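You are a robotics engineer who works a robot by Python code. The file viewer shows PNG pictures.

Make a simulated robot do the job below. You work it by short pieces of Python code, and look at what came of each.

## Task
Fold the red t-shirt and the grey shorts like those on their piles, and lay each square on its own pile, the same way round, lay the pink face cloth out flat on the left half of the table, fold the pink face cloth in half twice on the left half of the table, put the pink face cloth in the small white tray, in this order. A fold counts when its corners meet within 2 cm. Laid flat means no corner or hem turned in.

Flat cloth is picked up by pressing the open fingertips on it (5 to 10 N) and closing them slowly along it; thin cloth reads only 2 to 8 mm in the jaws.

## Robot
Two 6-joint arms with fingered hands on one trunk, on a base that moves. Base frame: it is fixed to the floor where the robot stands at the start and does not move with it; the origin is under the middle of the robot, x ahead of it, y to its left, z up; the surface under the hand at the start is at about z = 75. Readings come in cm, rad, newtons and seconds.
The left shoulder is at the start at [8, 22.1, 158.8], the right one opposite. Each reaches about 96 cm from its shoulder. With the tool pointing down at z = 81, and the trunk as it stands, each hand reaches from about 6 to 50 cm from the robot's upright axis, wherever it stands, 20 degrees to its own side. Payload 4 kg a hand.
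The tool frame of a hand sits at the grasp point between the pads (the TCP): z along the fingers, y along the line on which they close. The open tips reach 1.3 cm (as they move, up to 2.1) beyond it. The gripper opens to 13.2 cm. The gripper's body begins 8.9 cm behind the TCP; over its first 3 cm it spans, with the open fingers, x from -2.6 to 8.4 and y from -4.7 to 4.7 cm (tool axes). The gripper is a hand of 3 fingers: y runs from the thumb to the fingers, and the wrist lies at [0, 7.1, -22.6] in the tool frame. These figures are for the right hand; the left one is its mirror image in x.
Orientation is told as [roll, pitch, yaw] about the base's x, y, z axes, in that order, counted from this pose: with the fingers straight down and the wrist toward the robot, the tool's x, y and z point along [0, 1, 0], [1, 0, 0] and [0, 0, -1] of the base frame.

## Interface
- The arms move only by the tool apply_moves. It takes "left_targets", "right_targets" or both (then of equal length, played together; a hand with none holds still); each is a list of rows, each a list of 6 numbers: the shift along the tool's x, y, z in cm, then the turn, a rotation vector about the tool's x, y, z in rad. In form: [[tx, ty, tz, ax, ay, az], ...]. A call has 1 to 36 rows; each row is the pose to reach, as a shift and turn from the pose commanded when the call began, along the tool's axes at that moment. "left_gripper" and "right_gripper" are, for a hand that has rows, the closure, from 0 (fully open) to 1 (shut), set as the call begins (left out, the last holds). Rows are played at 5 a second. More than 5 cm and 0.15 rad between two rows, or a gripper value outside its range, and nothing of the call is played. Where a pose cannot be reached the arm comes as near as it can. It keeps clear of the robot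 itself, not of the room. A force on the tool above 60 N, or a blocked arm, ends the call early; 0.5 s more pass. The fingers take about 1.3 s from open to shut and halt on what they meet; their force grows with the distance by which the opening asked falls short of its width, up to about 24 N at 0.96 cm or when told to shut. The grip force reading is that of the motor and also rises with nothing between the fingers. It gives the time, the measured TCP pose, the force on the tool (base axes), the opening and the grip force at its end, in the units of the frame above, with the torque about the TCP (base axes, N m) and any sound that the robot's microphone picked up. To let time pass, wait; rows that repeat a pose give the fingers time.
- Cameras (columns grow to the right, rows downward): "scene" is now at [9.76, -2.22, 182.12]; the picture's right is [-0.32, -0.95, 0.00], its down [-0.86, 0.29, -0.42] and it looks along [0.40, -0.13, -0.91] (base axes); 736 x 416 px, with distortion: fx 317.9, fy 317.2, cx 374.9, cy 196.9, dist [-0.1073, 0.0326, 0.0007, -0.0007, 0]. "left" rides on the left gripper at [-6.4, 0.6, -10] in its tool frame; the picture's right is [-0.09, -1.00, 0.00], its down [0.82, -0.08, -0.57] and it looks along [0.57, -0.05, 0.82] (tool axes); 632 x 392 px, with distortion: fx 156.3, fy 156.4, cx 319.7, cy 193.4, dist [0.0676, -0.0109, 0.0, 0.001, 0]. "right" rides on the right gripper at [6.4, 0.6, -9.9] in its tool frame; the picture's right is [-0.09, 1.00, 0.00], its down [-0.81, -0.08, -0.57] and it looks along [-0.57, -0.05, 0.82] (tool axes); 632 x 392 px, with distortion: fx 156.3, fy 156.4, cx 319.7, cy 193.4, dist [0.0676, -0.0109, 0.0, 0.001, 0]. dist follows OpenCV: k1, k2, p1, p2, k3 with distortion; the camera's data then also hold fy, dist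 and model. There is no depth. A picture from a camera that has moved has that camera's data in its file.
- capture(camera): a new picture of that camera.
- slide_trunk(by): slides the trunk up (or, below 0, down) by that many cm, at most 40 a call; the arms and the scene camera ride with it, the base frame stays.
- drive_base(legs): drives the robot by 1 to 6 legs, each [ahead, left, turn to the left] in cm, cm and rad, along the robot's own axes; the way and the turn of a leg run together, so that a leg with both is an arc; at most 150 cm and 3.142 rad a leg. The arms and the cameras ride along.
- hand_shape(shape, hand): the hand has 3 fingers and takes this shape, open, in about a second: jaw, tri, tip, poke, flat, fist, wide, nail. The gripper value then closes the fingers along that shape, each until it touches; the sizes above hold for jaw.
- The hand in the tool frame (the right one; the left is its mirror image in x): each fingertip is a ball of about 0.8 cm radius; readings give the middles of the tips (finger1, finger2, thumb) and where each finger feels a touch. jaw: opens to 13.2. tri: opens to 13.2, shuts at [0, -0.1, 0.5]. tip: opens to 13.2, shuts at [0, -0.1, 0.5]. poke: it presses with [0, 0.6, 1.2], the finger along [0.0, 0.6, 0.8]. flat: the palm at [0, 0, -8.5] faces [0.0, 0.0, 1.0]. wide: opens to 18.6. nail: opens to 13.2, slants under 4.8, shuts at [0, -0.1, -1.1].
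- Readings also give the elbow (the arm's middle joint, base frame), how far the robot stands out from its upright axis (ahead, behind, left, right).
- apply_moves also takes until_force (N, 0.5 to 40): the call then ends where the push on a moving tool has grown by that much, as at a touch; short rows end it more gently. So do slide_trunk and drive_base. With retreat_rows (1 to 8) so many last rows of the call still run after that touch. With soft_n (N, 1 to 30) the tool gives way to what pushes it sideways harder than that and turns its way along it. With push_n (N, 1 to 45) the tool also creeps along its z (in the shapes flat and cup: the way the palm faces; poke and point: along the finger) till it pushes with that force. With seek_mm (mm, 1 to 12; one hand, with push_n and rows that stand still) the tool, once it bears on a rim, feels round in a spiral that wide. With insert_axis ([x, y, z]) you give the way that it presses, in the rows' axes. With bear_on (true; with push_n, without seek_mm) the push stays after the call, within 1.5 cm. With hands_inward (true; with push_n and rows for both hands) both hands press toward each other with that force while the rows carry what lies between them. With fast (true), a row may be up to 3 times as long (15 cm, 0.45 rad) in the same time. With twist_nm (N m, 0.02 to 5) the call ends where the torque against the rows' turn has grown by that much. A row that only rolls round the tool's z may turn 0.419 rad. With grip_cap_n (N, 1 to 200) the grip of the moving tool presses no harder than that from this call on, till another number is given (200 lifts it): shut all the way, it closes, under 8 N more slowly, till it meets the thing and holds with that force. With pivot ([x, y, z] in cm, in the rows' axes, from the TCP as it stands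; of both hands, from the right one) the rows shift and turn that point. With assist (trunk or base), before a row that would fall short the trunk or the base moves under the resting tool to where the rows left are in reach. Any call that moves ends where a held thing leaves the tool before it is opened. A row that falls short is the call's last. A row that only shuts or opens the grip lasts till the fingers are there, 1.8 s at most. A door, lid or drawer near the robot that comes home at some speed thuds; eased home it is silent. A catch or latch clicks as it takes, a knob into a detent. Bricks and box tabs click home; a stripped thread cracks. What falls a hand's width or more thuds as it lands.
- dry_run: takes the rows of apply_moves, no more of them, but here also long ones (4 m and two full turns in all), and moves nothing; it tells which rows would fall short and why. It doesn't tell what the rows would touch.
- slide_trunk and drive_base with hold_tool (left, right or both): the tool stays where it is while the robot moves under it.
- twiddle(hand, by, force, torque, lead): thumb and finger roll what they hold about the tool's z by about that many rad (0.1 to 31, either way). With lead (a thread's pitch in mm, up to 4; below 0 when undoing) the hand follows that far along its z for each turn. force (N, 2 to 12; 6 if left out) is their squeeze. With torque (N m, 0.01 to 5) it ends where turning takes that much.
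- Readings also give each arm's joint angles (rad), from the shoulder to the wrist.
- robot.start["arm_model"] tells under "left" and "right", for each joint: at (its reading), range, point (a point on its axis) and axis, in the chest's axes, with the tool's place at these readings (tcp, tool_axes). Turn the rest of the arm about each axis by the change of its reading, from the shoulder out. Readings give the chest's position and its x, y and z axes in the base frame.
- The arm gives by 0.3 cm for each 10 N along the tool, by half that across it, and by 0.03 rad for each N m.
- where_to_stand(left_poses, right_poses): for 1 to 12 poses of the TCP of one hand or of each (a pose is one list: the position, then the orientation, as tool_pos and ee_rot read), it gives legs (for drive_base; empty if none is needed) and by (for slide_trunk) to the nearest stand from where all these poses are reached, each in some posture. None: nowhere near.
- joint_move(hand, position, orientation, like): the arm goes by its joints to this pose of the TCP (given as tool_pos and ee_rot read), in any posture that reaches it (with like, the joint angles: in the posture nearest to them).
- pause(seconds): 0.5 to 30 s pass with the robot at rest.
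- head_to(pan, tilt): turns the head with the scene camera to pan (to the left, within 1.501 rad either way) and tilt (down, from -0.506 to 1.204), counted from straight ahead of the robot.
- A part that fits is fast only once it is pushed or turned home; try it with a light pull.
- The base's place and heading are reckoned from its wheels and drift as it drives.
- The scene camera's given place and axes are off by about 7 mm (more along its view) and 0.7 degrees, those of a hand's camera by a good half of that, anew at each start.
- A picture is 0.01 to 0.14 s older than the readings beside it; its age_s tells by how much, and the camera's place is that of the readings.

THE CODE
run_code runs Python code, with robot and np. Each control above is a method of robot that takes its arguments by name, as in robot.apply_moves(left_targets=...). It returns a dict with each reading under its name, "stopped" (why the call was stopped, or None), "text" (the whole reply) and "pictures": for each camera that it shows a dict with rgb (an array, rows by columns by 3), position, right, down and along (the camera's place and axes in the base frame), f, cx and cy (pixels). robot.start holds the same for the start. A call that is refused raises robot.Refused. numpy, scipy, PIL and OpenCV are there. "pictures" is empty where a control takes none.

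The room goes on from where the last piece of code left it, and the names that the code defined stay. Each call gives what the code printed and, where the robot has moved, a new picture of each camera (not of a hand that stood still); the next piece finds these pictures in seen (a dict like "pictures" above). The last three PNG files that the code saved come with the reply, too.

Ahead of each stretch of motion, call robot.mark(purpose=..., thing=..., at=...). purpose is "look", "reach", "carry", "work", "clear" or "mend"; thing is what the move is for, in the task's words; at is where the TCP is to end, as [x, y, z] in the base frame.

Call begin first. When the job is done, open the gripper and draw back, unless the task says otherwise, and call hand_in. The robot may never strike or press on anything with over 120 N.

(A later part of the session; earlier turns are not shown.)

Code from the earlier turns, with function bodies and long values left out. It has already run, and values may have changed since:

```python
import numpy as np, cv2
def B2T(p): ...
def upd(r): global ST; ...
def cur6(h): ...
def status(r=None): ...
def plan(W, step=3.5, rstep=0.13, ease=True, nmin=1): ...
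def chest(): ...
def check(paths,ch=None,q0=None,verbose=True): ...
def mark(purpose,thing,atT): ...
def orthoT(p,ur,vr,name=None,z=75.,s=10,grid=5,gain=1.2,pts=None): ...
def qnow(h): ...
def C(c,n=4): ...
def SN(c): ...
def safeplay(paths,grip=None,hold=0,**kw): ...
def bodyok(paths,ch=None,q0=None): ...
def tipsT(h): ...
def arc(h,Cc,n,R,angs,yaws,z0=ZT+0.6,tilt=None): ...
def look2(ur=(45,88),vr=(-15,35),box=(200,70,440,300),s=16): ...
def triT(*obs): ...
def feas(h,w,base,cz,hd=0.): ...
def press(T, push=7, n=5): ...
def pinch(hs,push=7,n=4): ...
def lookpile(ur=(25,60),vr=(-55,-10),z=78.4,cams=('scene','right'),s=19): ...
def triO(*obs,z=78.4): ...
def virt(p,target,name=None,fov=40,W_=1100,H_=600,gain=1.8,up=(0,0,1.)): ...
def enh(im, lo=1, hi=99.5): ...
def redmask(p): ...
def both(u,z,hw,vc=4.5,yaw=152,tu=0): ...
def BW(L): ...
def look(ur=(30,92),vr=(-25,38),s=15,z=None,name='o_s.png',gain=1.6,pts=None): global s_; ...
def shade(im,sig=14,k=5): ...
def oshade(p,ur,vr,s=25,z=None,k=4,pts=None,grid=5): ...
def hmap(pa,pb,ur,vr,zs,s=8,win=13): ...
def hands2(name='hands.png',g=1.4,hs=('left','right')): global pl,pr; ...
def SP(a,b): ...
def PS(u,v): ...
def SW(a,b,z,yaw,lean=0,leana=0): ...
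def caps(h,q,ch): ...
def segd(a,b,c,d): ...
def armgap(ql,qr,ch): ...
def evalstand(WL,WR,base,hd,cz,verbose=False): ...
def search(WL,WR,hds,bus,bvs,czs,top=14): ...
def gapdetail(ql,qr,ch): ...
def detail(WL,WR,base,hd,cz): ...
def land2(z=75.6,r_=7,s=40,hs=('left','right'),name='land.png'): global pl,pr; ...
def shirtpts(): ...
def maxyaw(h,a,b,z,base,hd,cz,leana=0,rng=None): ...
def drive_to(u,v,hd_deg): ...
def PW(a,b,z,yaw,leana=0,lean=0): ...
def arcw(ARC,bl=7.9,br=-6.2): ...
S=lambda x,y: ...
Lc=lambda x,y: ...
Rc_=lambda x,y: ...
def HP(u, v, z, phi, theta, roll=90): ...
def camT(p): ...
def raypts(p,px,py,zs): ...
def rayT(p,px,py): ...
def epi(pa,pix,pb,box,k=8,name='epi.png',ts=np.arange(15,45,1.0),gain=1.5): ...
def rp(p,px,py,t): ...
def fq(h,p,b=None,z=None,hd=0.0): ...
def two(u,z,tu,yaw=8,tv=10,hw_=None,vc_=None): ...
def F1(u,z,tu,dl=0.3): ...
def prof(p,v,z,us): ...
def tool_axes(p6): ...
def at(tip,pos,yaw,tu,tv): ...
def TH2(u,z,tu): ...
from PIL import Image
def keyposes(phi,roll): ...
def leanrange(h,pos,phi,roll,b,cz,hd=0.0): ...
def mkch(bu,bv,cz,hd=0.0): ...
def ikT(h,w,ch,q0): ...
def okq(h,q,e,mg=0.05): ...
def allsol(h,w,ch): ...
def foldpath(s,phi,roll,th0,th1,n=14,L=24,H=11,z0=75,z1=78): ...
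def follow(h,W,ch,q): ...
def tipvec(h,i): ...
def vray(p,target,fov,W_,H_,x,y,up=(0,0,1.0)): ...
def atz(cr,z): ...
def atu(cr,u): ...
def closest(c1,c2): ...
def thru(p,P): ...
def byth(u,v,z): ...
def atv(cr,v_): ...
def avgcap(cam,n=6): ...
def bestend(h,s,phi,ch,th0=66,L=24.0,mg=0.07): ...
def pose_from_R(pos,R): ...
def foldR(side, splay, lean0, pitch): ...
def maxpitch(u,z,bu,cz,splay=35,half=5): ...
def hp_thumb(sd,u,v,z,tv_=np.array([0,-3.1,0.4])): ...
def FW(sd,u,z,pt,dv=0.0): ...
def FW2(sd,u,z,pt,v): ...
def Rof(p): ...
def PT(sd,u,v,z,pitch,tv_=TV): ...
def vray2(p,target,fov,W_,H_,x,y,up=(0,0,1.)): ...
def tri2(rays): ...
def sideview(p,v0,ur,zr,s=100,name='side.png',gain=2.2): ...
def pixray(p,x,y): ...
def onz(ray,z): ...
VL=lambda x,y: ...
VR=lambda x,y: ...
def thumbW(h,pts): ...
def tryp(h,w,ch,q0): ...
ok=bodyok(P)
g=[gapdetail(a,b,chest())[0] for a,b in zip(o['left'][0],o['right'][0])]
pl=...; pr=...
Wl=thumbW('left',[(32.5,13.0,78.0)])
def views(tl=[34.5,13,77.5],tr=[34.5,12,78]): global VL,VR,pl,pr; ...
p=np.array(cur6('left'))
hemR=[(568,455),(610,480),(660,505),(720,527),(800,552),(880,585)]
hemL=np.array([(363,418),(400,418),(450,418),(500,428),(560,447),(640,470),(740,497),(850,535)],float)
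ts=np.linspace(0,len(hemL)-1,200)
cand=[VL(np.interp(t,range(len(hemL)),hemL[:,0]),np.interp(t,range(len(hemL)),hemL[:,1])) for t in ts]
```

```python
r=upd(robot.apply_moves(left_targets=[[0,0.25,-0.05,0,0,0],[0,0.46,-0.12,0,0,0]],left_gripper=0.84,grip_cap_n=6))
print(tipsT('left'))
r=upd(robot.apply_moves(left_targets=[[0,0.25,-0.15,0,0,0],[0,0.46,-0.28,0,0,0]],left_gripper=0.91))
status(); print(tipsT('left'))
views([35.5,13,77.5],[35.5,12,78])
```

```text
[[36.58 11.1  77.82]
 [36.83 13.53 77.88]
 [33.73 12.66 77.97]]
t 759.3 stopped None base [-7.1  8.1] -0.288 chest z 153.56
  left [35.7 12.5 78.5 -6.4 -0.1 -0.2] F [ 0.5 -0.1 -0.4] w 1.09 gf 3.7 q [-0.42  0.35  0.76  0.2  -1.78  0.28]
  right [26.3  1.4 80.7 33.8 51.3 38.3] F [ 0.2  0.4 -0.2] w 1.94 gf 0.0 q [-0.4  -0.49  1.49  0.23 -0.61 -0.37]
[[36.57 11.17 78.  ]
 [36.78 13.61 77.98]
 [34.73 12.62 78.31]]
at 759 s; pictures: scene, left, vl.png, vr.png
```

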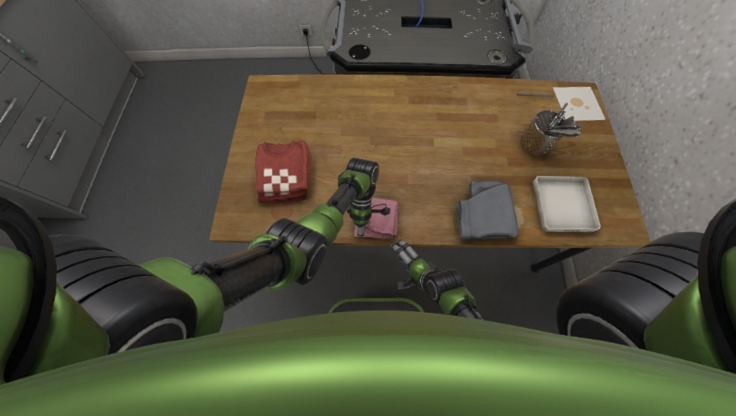

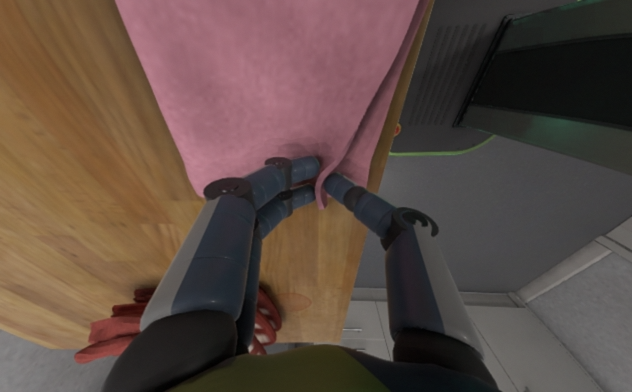

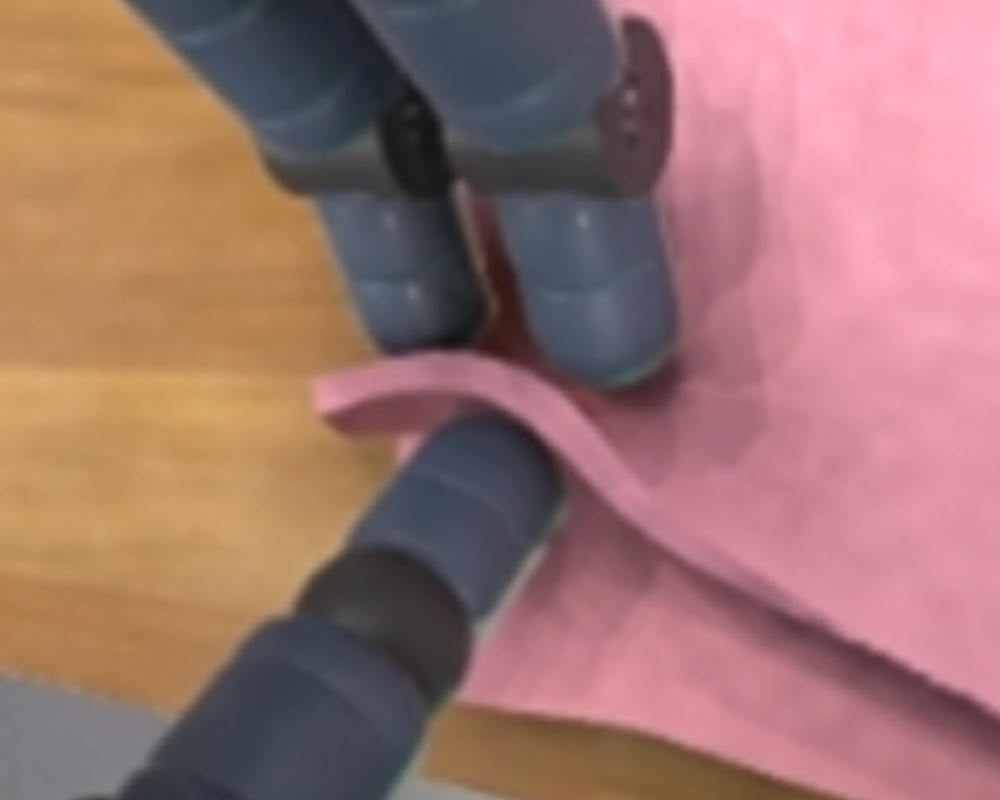

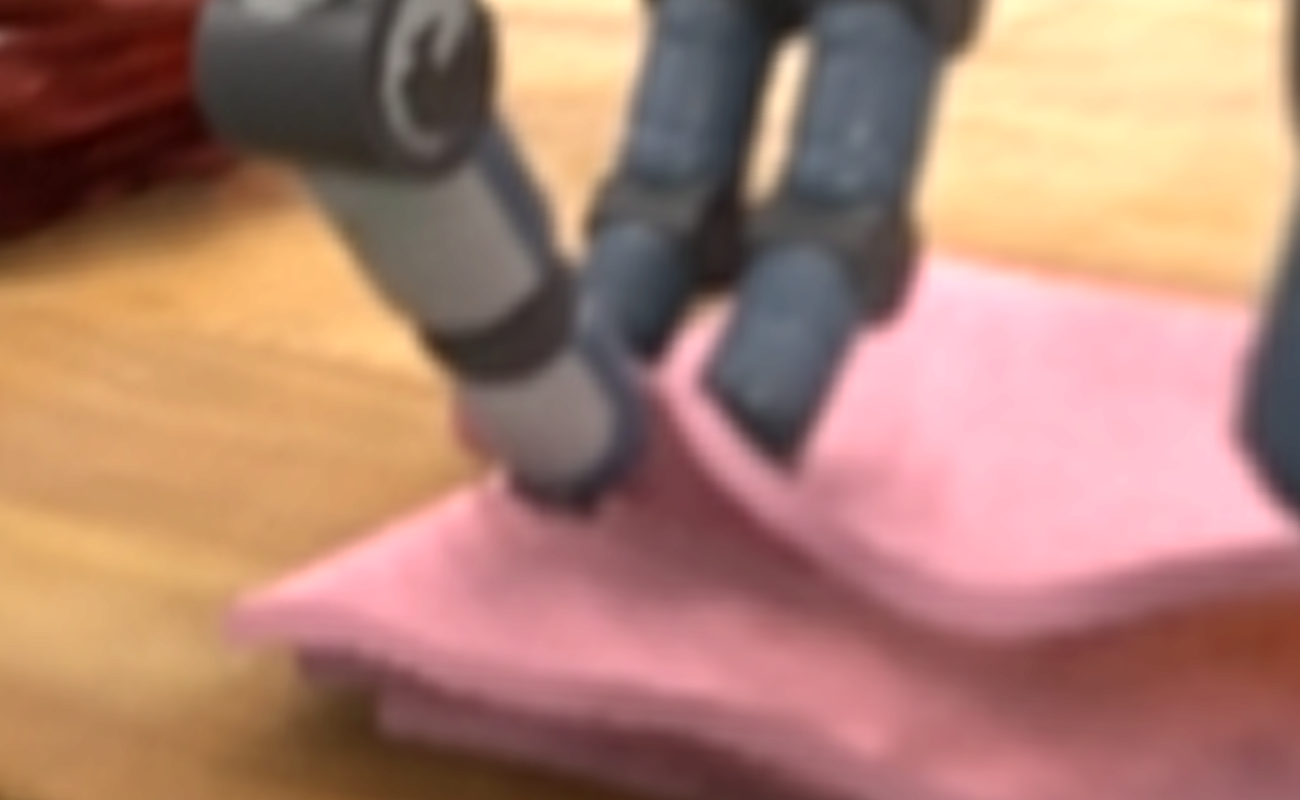

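```python
def PP(u,v,z,beta,yaw=-6.4):
    w=[0,0,0,yaw,beta*np.cos(np.radians(yaw)),beta*np.sin(np.radians(yaw))]; R=Rof(w)
    return list(np.array([u,v,z])-R@np.array([0,0,0.35]))+w[3:]
Wl=[PP(35.5,12.6,79.3,6),PP(34.9,13.0,80.3,18),PP(34.3,13.35,80.3,28)]
P=plan({'left':Wl},step=0.5,rstep=0.08)
o=check(P); print(bodyok(P),[gapdetail(a,qnow('right'),chest())[0][0] for a in o['left'][0]])
mark('mend','pink face cloth',Wl[-1][:3])
r=safeplay(P,grip={'left':1.0}); status(); print(tipsT('left'))
views([35,13,78],[35,12,78.3])
orthoT(pl,(27,48),(-2,18),'top.png',z=77.2,s=45,grid=1,gain=1.4)
```

```text
chk left n 10 err 0.02 margin [1.34 1.07 0.78 2.66 0.19 2.6 ] maxdq [0.02 0.06 0.1  0.02 0.07 0.02] |q5|min 1.53 elbow zmin 116 qend [-0.52 -0.09  1.42  0.08 -1.53  0.4 ]
True [7.4, 7.7, 7.7, 7.7, 7.5, 7.3, 6.9, 6.5, 6.0, 5.7, 5.5]
t 761.9 stopped None base [-7.1  8.1] -0.288 chest z 153.48
  left [34.2 13.4 80.6 -6.3 27.8 -3. ] F [ 0.2 -0.9  0.3] w 0.66 gf 6.1 q [-0.52 -0.08  1.4   0.08 -1.52  0.4 ]
  right [26.3  1.4 80.7 33.8 51.3 38.3] F [ 0.5 -0.7  0.7] w 1.94 gf 0.0 q [-0.4  -0.49  1.49  0.23 -0.61 -0.37]
[[35.08 12.1  80.68]
 [35.2  14.48 80.63]
 [33.57 13.49 80.1 ]]
at 762 s; pictures: scene, left, vl.png, vr.png, top.png
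```

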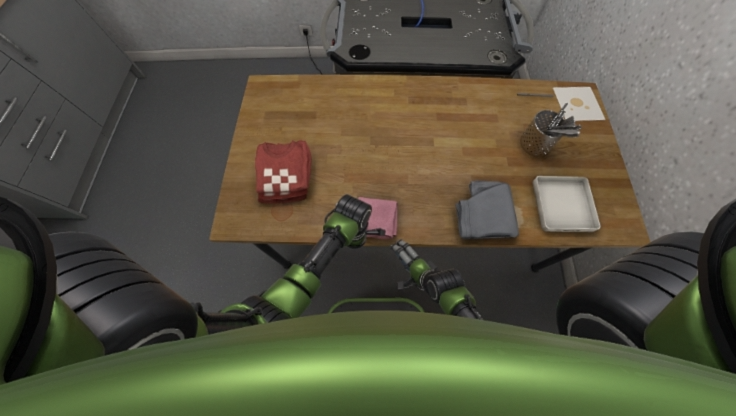

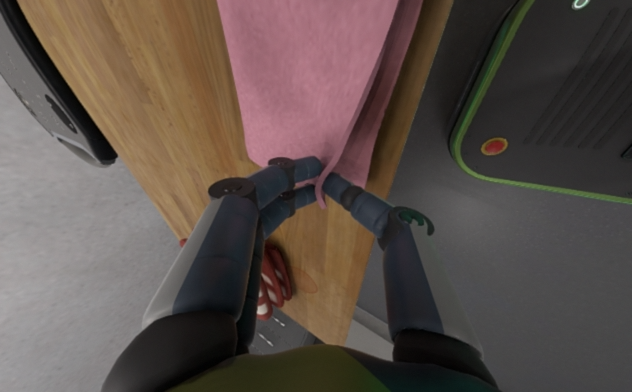

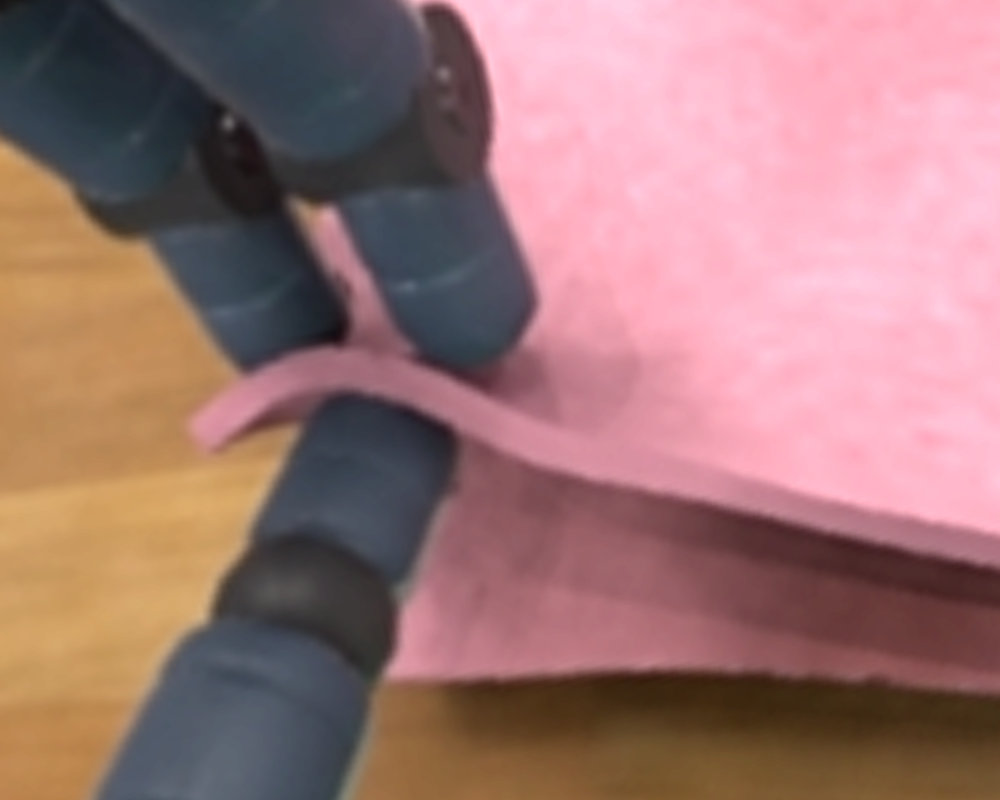

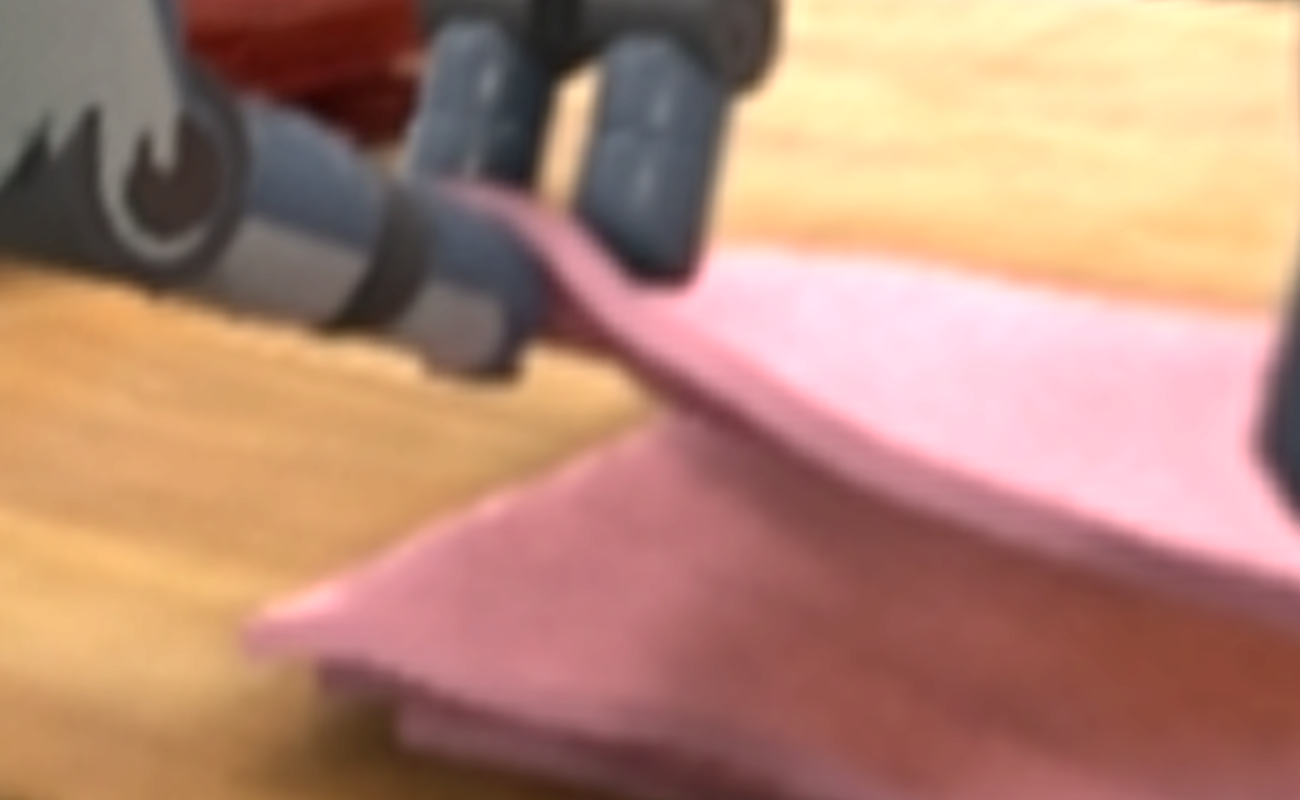

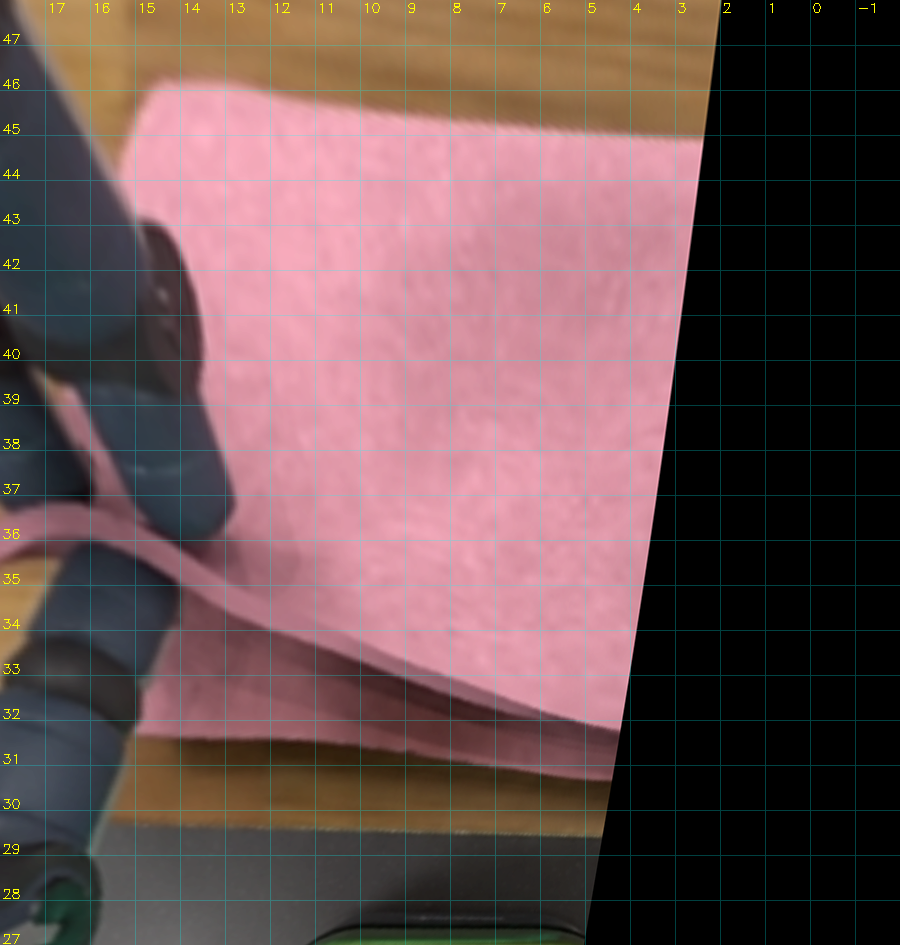

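```python
print('L2 before',onz(vray2(pr,[35.5,12,78],34,1300,800,222,625),76.5),'now',onz(VR(243,635),76.5))
pr0=pr; pl0=pl
Wl=[PP(33.6,13.5,80.0,32)]
r=safeplay(plan({'left':Wl},step=0.35,rstep=0.05)); status(); print(tipsT('left'))
views([35,13,78],[35,12,78.3])
a=virt(pr0,[37,9,77.5],None,fov=50,W_=1300,H_=500,gain=1.8); b=virt(pr,[37,9,77.5],None,fov=50,W_=1300,H_=500,gain=1.8)
Image.fromarray(np.vstack([a,b])).save('cmp.png')
orthoT(pl,(27,48),(-2,18),'top.png',z=77.2,s=45,grid=1,gain=1.4)
print('now',onz(VR(243,635),76.5))
```

```text
L2 before [30.85 14.61 76.5 ] now [30.88 14.62 76.5 ]
t 763.3 stopped None base [-7.1  8.1] -0.288 chest z 153.48
  left [33.3 13.6 80.2 -6.3 32.3 -3.3] F [-0.1  0.5  0.2] w 0.66 gf 6.1 q [-0.56 -0.14  1.44  0.05 -1.42  0.44]
  right [26.3  1.4 80.7 33.8 51.3 38.3] F [-0.9 -0.3 -0.3] w 1.94 gf 0.1 q [-0.4  -0.49  1.49  0.23 -0.61 -0.37]
[[34.2  12.26 80.3 ]
 [34.33 14.64 80.24]
 [32.75 13.65 79.59]]
now [30.88 14.63 76.5 ]
at 763 s; pictures: scene, left, vr.png, cmp.png, top.png
```

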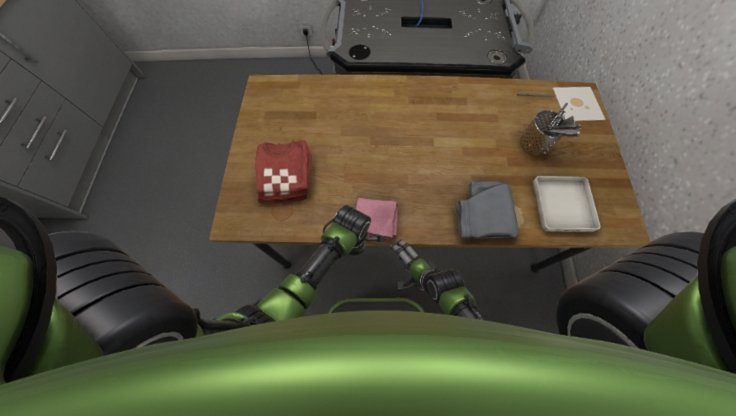

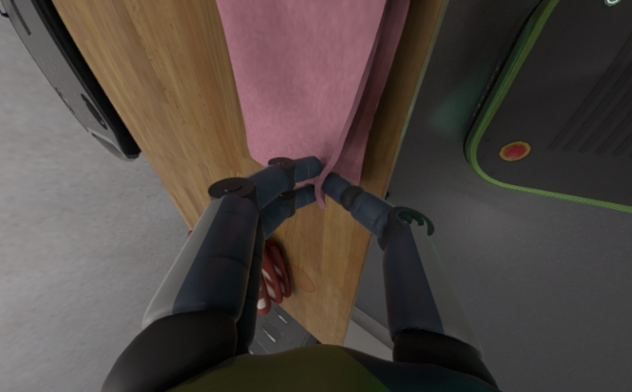

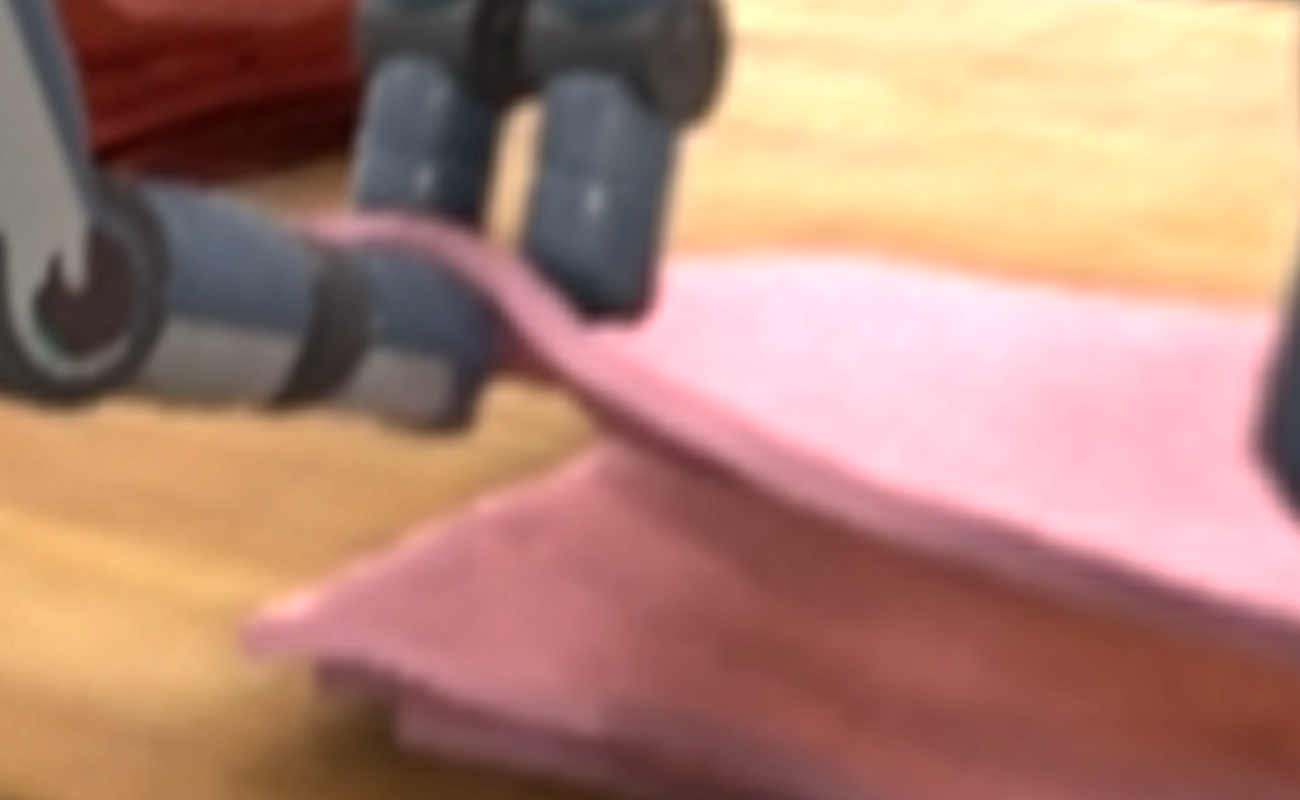

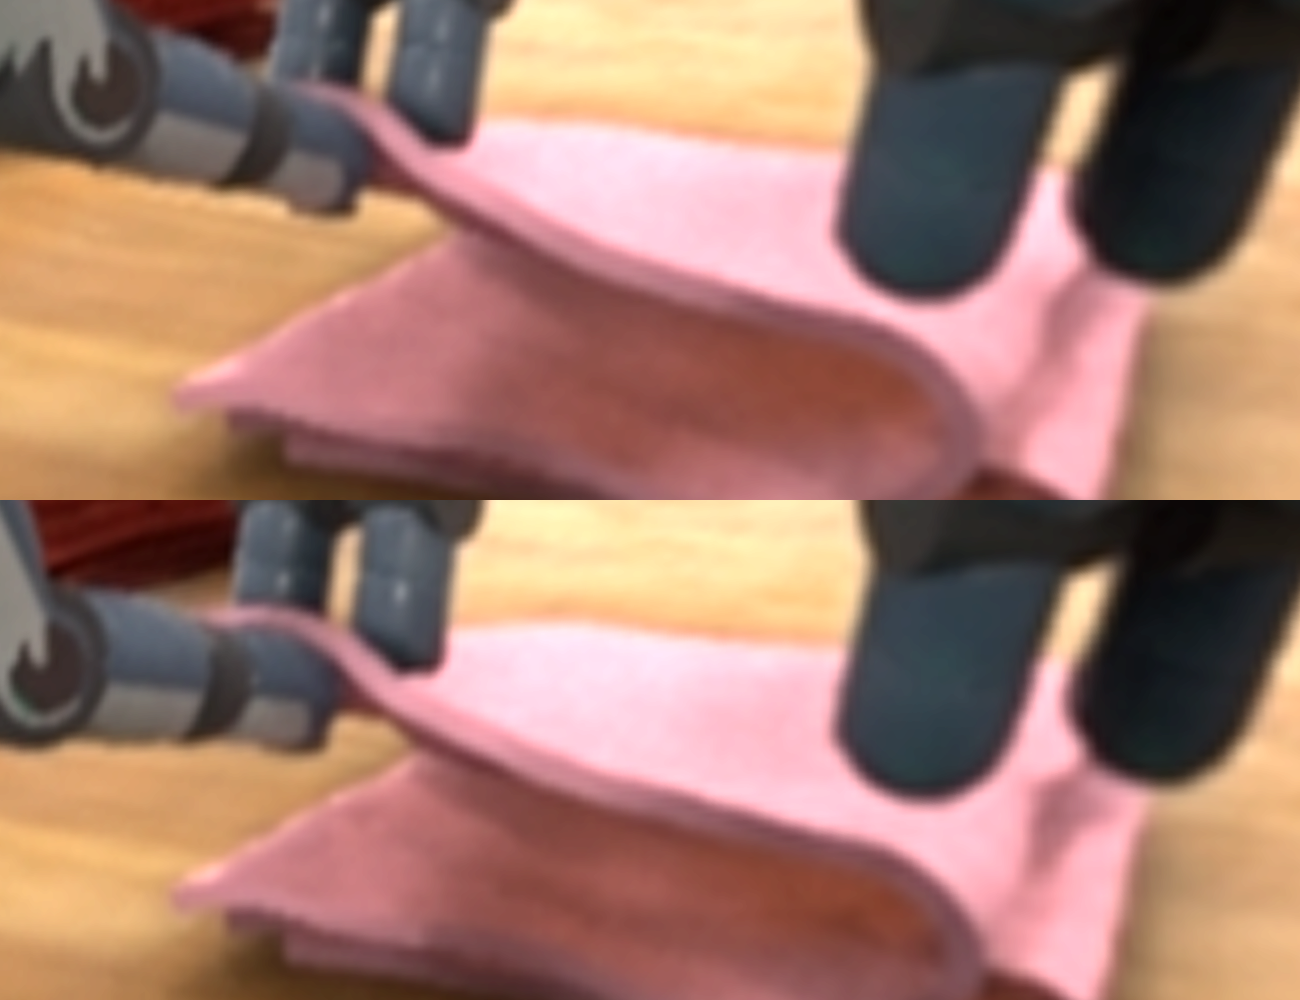

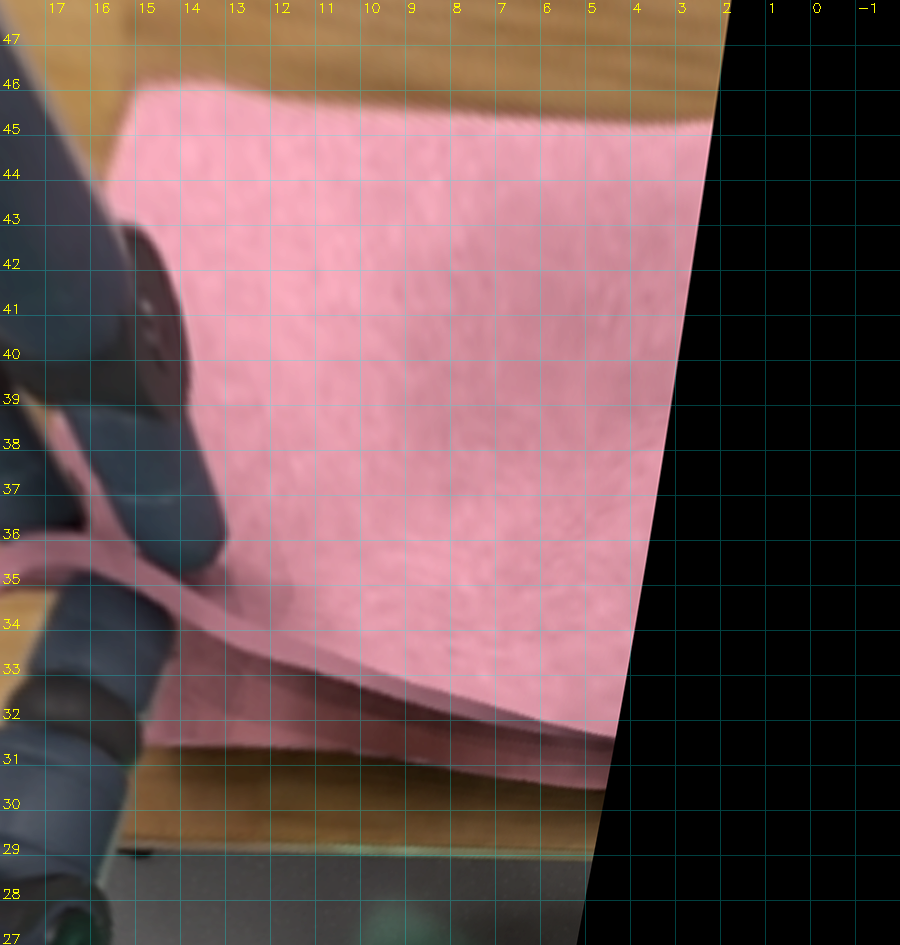

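```python
Wl=[PP(33.35,13.5,78.85,36)]
r=safeplay(plan({'left':Wl},step=0.4,rstep=0.05)); status(); print(tipsT('left'))
p=np.array(cur6('left'))
a=p+[0.0,0,0.35,0,0,0]
mark('clear','pink face cloth',(p+[-2,0,3,0,0,0])[:3])
r=safeplay(plan({'left':[list(a)]},step=0.2,ease=False),grip={'left':0.87}); print(tipsT('left'))
b=a+[-0.9,0,0.25,0,0,0]; c=a+[-1.8,0,1.0,0,0,0]; d=a+[-1.5,0.3,3.0,0,-8,0]
r=safeplay(plan({'left':[list(b),list(c),list(d)]},step=0.8),hold=2); status(); print(tipsT('left'))
views([33,13.5,77.3],[33,12,77.3])
orthoT(pl,(27,48),(-2,18),'top.png',z=77.2,s=45,grid=1,gain=1.4)
```

```text
t 764.7 stopped None base [-7.1  8.1] -0.288 chest z 153.48
  left [33.1 13.5 79.2 -6.1 35.4 -4. ] F [ 0.5  0.6 -0.3] w 0.66 gf 5.9 q [-0.58 -0.16  1.41  0.04 -1.32  0.46]
  right [26.3  1.4 80.7 33.7 51.4 38.2] F [ 0.2  0.1 -0.3] w 1.94 gf 0.1 q [-0.4  -0.49  1.49  0.23 -0.61 -0.37]
[[34.01 12.19 79.34]
 [34.13 14.57 79.26]
 [32.59 13.56 78.54]]
[[34.63 12.03 80.32]
 [34.89 14.43 80.23]
 [31.99 13.54 78.32]]
t 767.7 stopped None base [-7.1  8.1] -0.288 chest z 153.48
  left [31.6 13.9 82.4 -6.3 27.3 -4.4] F [ 0.5  0.6 -0.1] w 1.73 gf 0.1 q [-0.53 -0.16  1.54  0.11 -1.57  0.41]
  right [26.3  1.4 80.7 33.7 51.4 38.2] F [0.1 0.8 0.1] w 1.94 gf 0.0 q [-0.4  -0.49  1.49  0.23 -0.61 -0.37]
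[[33.1  12.54 82.82]
 [33.37 14.95 82.68]
 [30.21 14.08 81.21]]
at 768 s; pictures: scene, left, vl.png, vr.png, top.png
```

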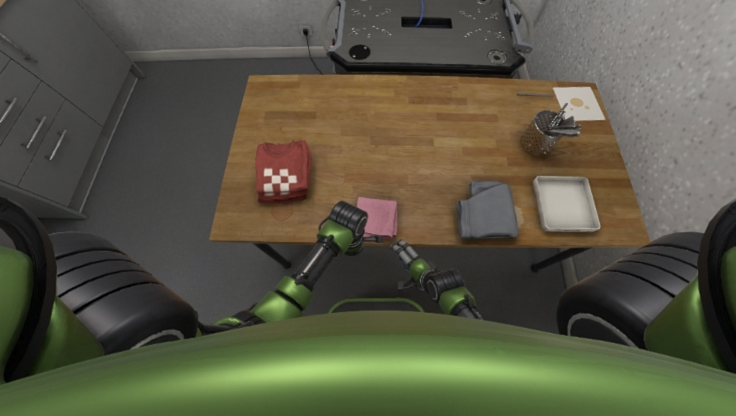

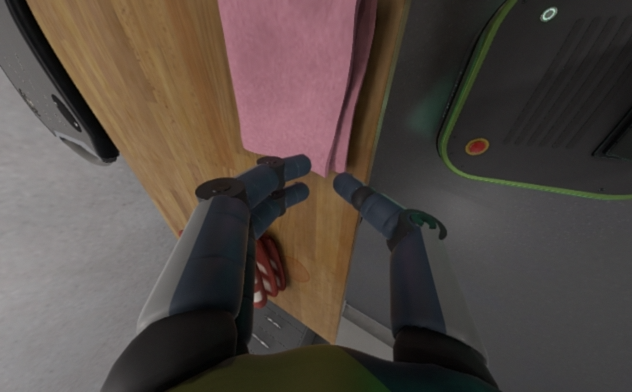

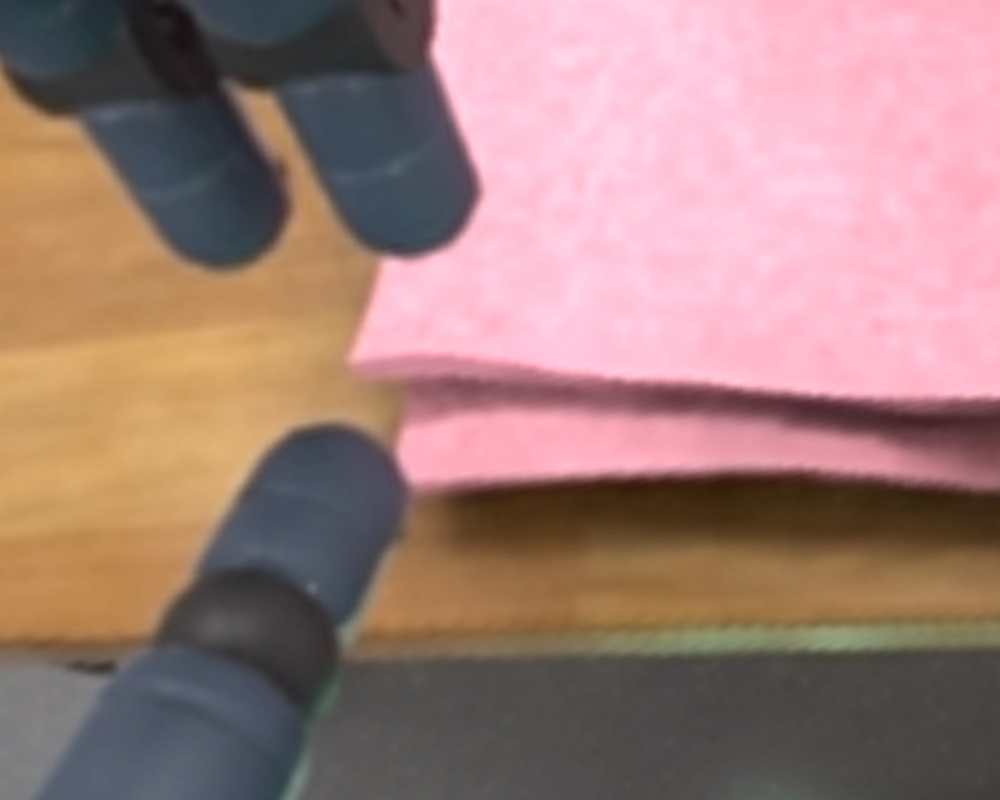

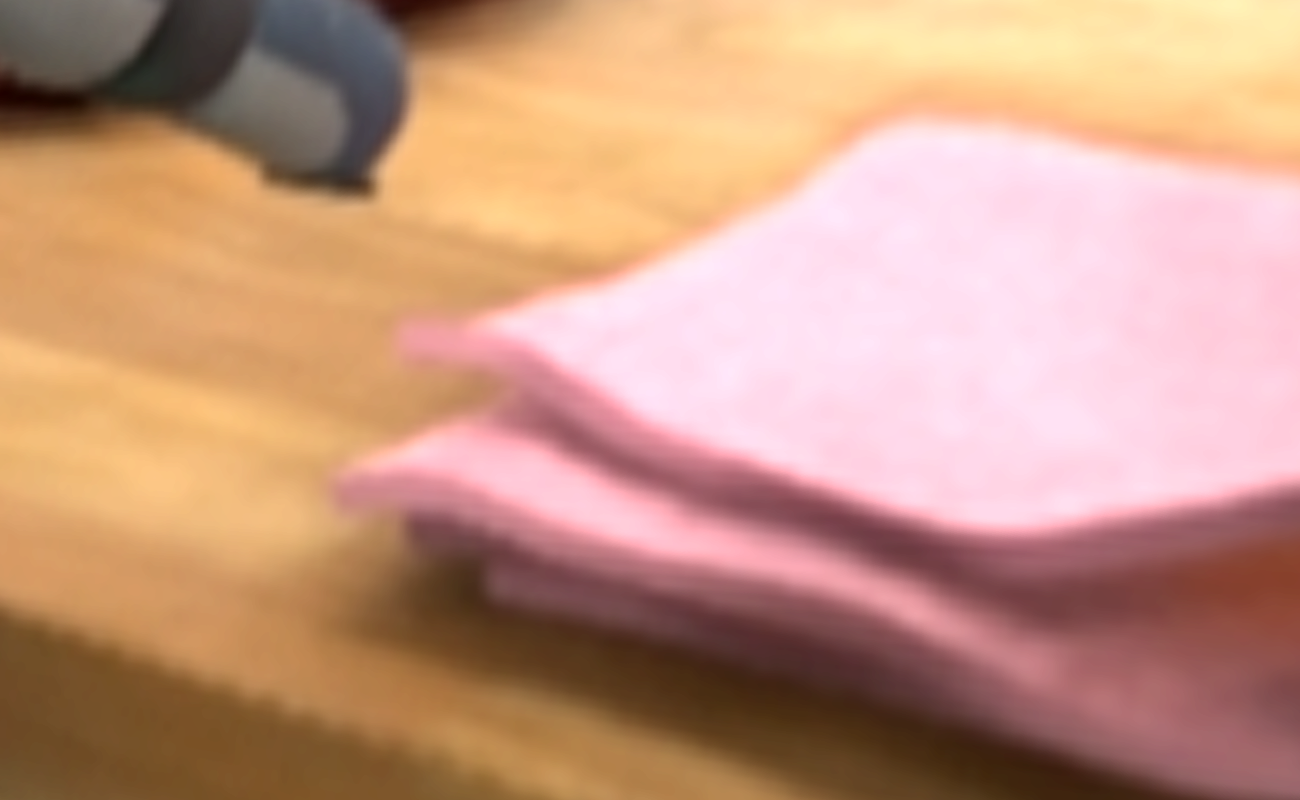

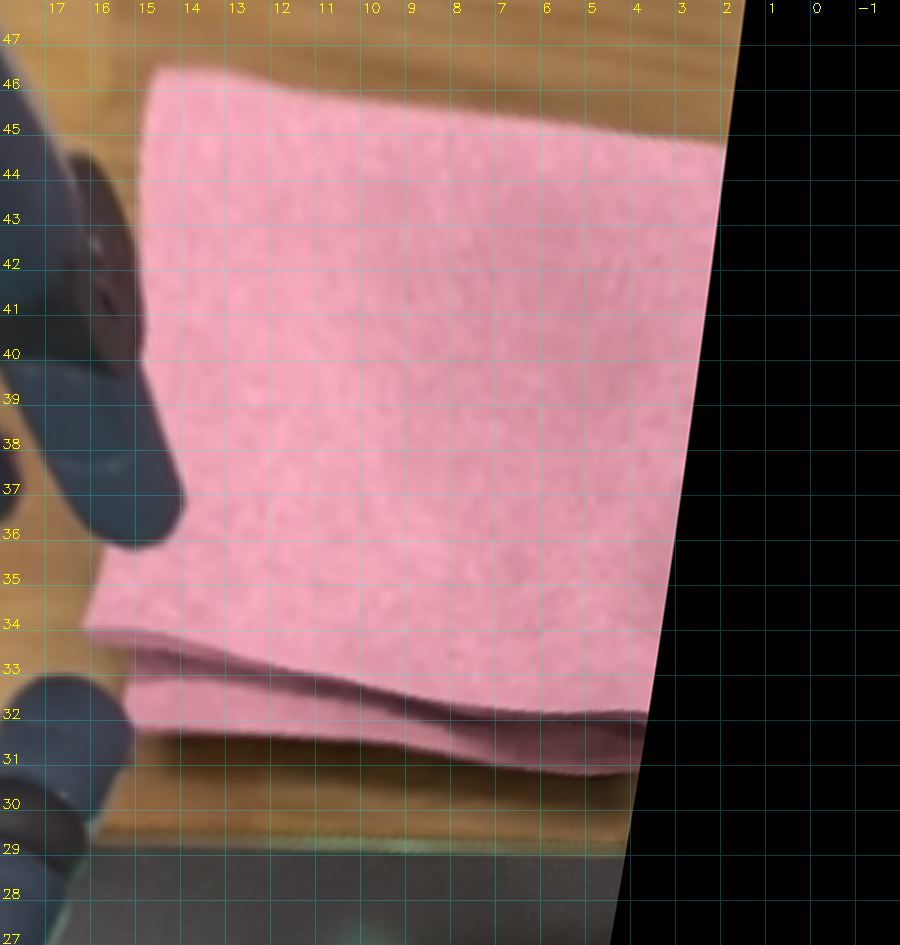

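```python
print(B2T(pl['position']),B2T(pr['position']))
print('L1',tri2([VL(348,362),VR(398,325)]))
print('L2 (edge lines)',tri2([VL(385,490),VR(335,480)]))
for z in (76.2,76.5,76.8): print(z,onz(VL(385,490),z),onz(VR(335,480),z))
print('L4',onz(VR(487,605),75.2),onz(VR(487,565),75.6),'L3',onz(VR(408,520),76.0))
print('thumb',tri2([VL(330,500),VR(315,85)]),tipsT('left')[2])
s_=C('scene',12); virt(s_,[36,9,77],'vs.png',fov=14,W_=1000,H_=900,gain=1.3,up=(1,0,0))
virt(pr,[35,8,77.3],'vr2.png',fov=55,W_=1400,H_=700,gain=1.8)
```

```text
[27.08  8.57 91.78] [14.86  1.35 85.65]
L1 (array([34.14, 16.23, 77.04]), [0.04, 0.04])
L2 (edge lines) (array([32.31, 15.96, 75.77]), [0.14, 0.14])
76.2 [32.1  15.89 76.2 ] [31.58 15.18 76.2 ]
76.5 [32.01 15.75 76.5 ] [31.05 14.75 76.5 ]
76.8 [31.91 15.61 76.8 ] [30.52 14.31 76.8 ]
L4 [31.54 13.17 75.2 ] [31.68 13.25 75.6 ] L3 [31.48 14.13 76.  ]
thumb (array([30.54, 14.33, 80.94]), [0.04, 0.04]) [30.21 14.08 81.21]
at 768 s; pictures: vs.png, vr2.png
```

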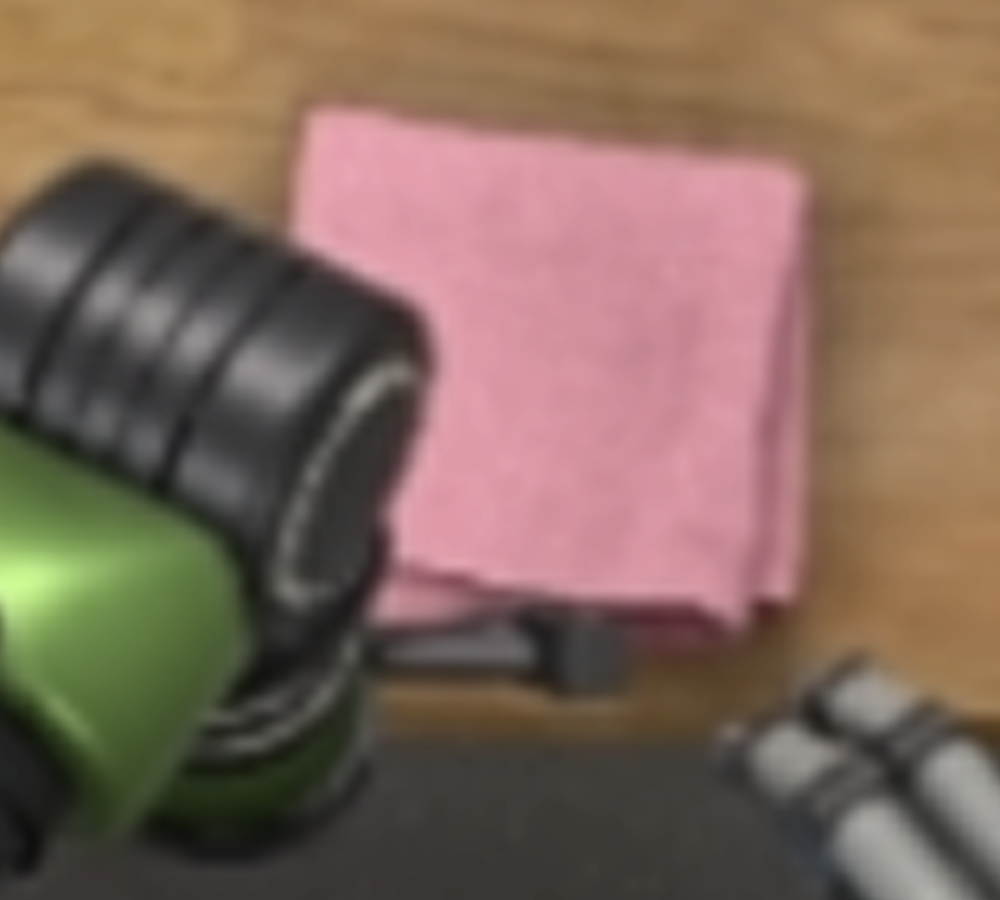

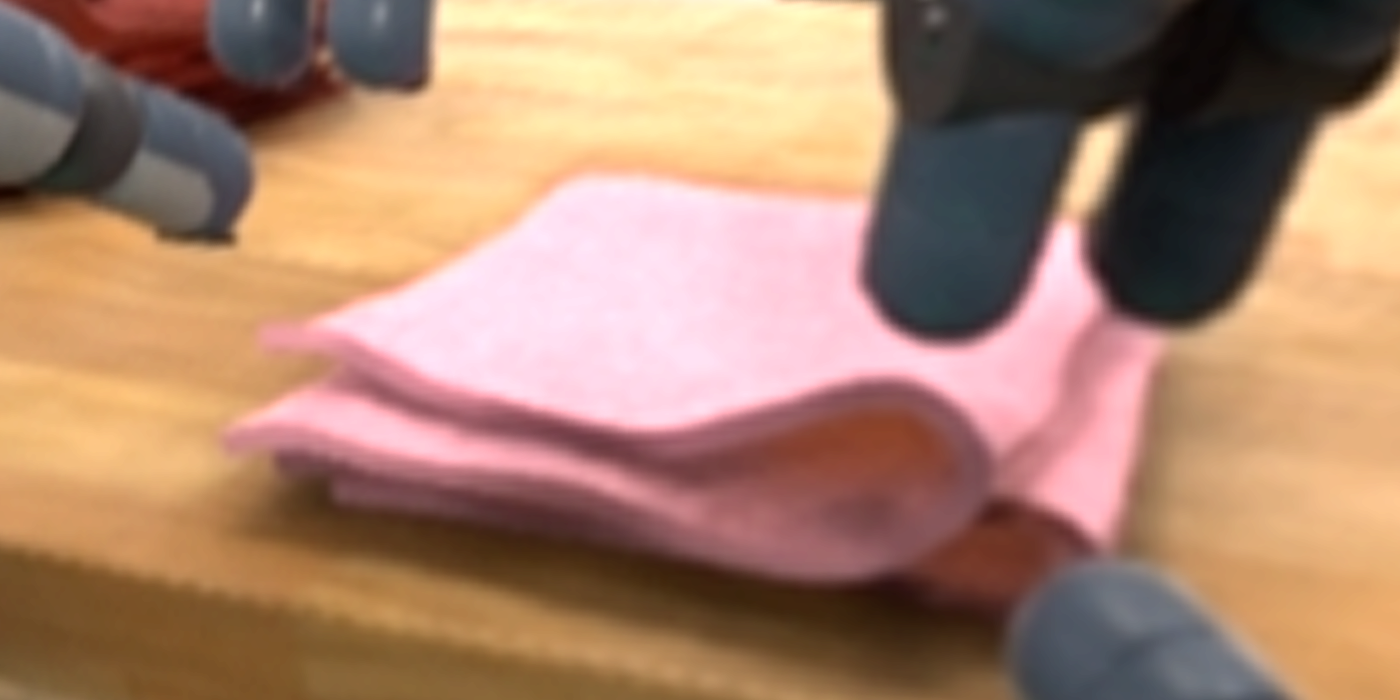

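```python
def ang(ray):
    d=ray[1]; return np.degrees(np.arctan2(d[1],d[0])),np.degrees(np.arcsin(d[2]))
b1=vray2(pr,[34.5,11.5,78],40,1300,700,430,372); b2=vray2(pr,[34.5,11.5,78],40,1300,700,303,485); b4=vray2(pr,[34.5,11.5,78],40,1300,700,432,580)
for nm,x in [('L1 before',b1),('L1 now',VR(398,325)),('L2 before',b2),('L2 now',VR(335,478)),('L4 before',b4),('L4 now',VR(487,603))]:
    print(nm,np.round(ang(x),2))
o=B2T(pr['position'])
for X in ([33.95,14.55,77.9],[32.1,15.35,76.7],[33.0,14.1,75.2],[33.7,15.7,77.9],[33.2,15.4,78.3]):
    d=np.array(X)-o; print(X,np.round(ang((o,d/np.linalg.norm(d))),2))
for z in (77.4,77.8,78.2,78.6): print(z,onz(VL(348,362),z),np.round(ang((o,(onz(VL(348,362),z)-o)/np.linalg.norm(onz(VL(348,362),z)-o))),2))
```

```text
L1 before [ 34.78 -19.63]
L1 now [ 37.58 -19.48]
L2 before [ 39.24 -22.95]
L2 now [ 39.6  -23.47]
L4 before [ 35.02 -26.21]
L4 now [ 35.31 -27.01]
[33.95, 14.55, 77.9] [ 34.65 -18.46]
[32.1, 15.35, 76.7] [ 39.07 -21.94]
[33.0, 14.1, 75.2] [ 35.09 -25.23]
[33.7, 15.7, 77.9] [ 37.29 -18.11]
[33.2, 15.4, 78.3] [ 37.45 -17.64]
77.4 [33.95 16.08 77.4 ] [ 37.65 -18.88]
77.8 [33.76 15.87 77.8 ] [ 37.52 -18.22]
78.2 [33.57 15.66 78.2 ] [ 37.4  -17.54]
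78.6 [33.37 15.45 78.6 ] [ 37.29 -16.85]
at 768 s; pictures: none, as the robot has not moved
```

```python
Wl=[[28.6,16.5,81.5,-20,42,-22],FW2(1,26.0,79.6,2,16.8)]
Wr=[PT(-1,27.5,1.0,82.5,12),PT(-1,34,4.5,83.5,24),PT(-1,39.6,8.6,81.0,30)]
P=plan({'left':Wl,'right':Wr})
o=check(P); ok=bodyok(P); g=[gapdetail(a,b,chest())[0] for a,b in zip(o['left'][0],o['right'][0])]; print(ok,g)
if ok and min(x[0] for x in g)>3.3:
    mark('reach','pink face cloth',Wr[-1][:3])
    r=safeplay(P,grip={'left':0.66},grip_cap_n=200); status()
    pr=C('right',10); pl=C('left',10)
    print(B2T(pl['position']),B2T(pr['position']))
    virt(pr,[32.8,14.5,77],'vr.png',fov=30,W_=1000,H_=800,gain=1.5,up=(1,0,0))
    virt(pl,[32.5,13.5,76.8],'vl.png',fov=26,W_=1200,H_=800,gain=2.0)
    orthoT(pr,(27,48),(-2,18),'top.png',z=77.2,s=45,grid=1,gain=1.4)
```

```text
Traceback (most recent call last):
  File "code340", line 4, in <module>
    P=plan({'left':Wl,'right':Wr})
ValueError: The length of `y` along `axis`=0 doesn't match the length of `x`
at 768 s; pictures: none, as the robot has not moved
```

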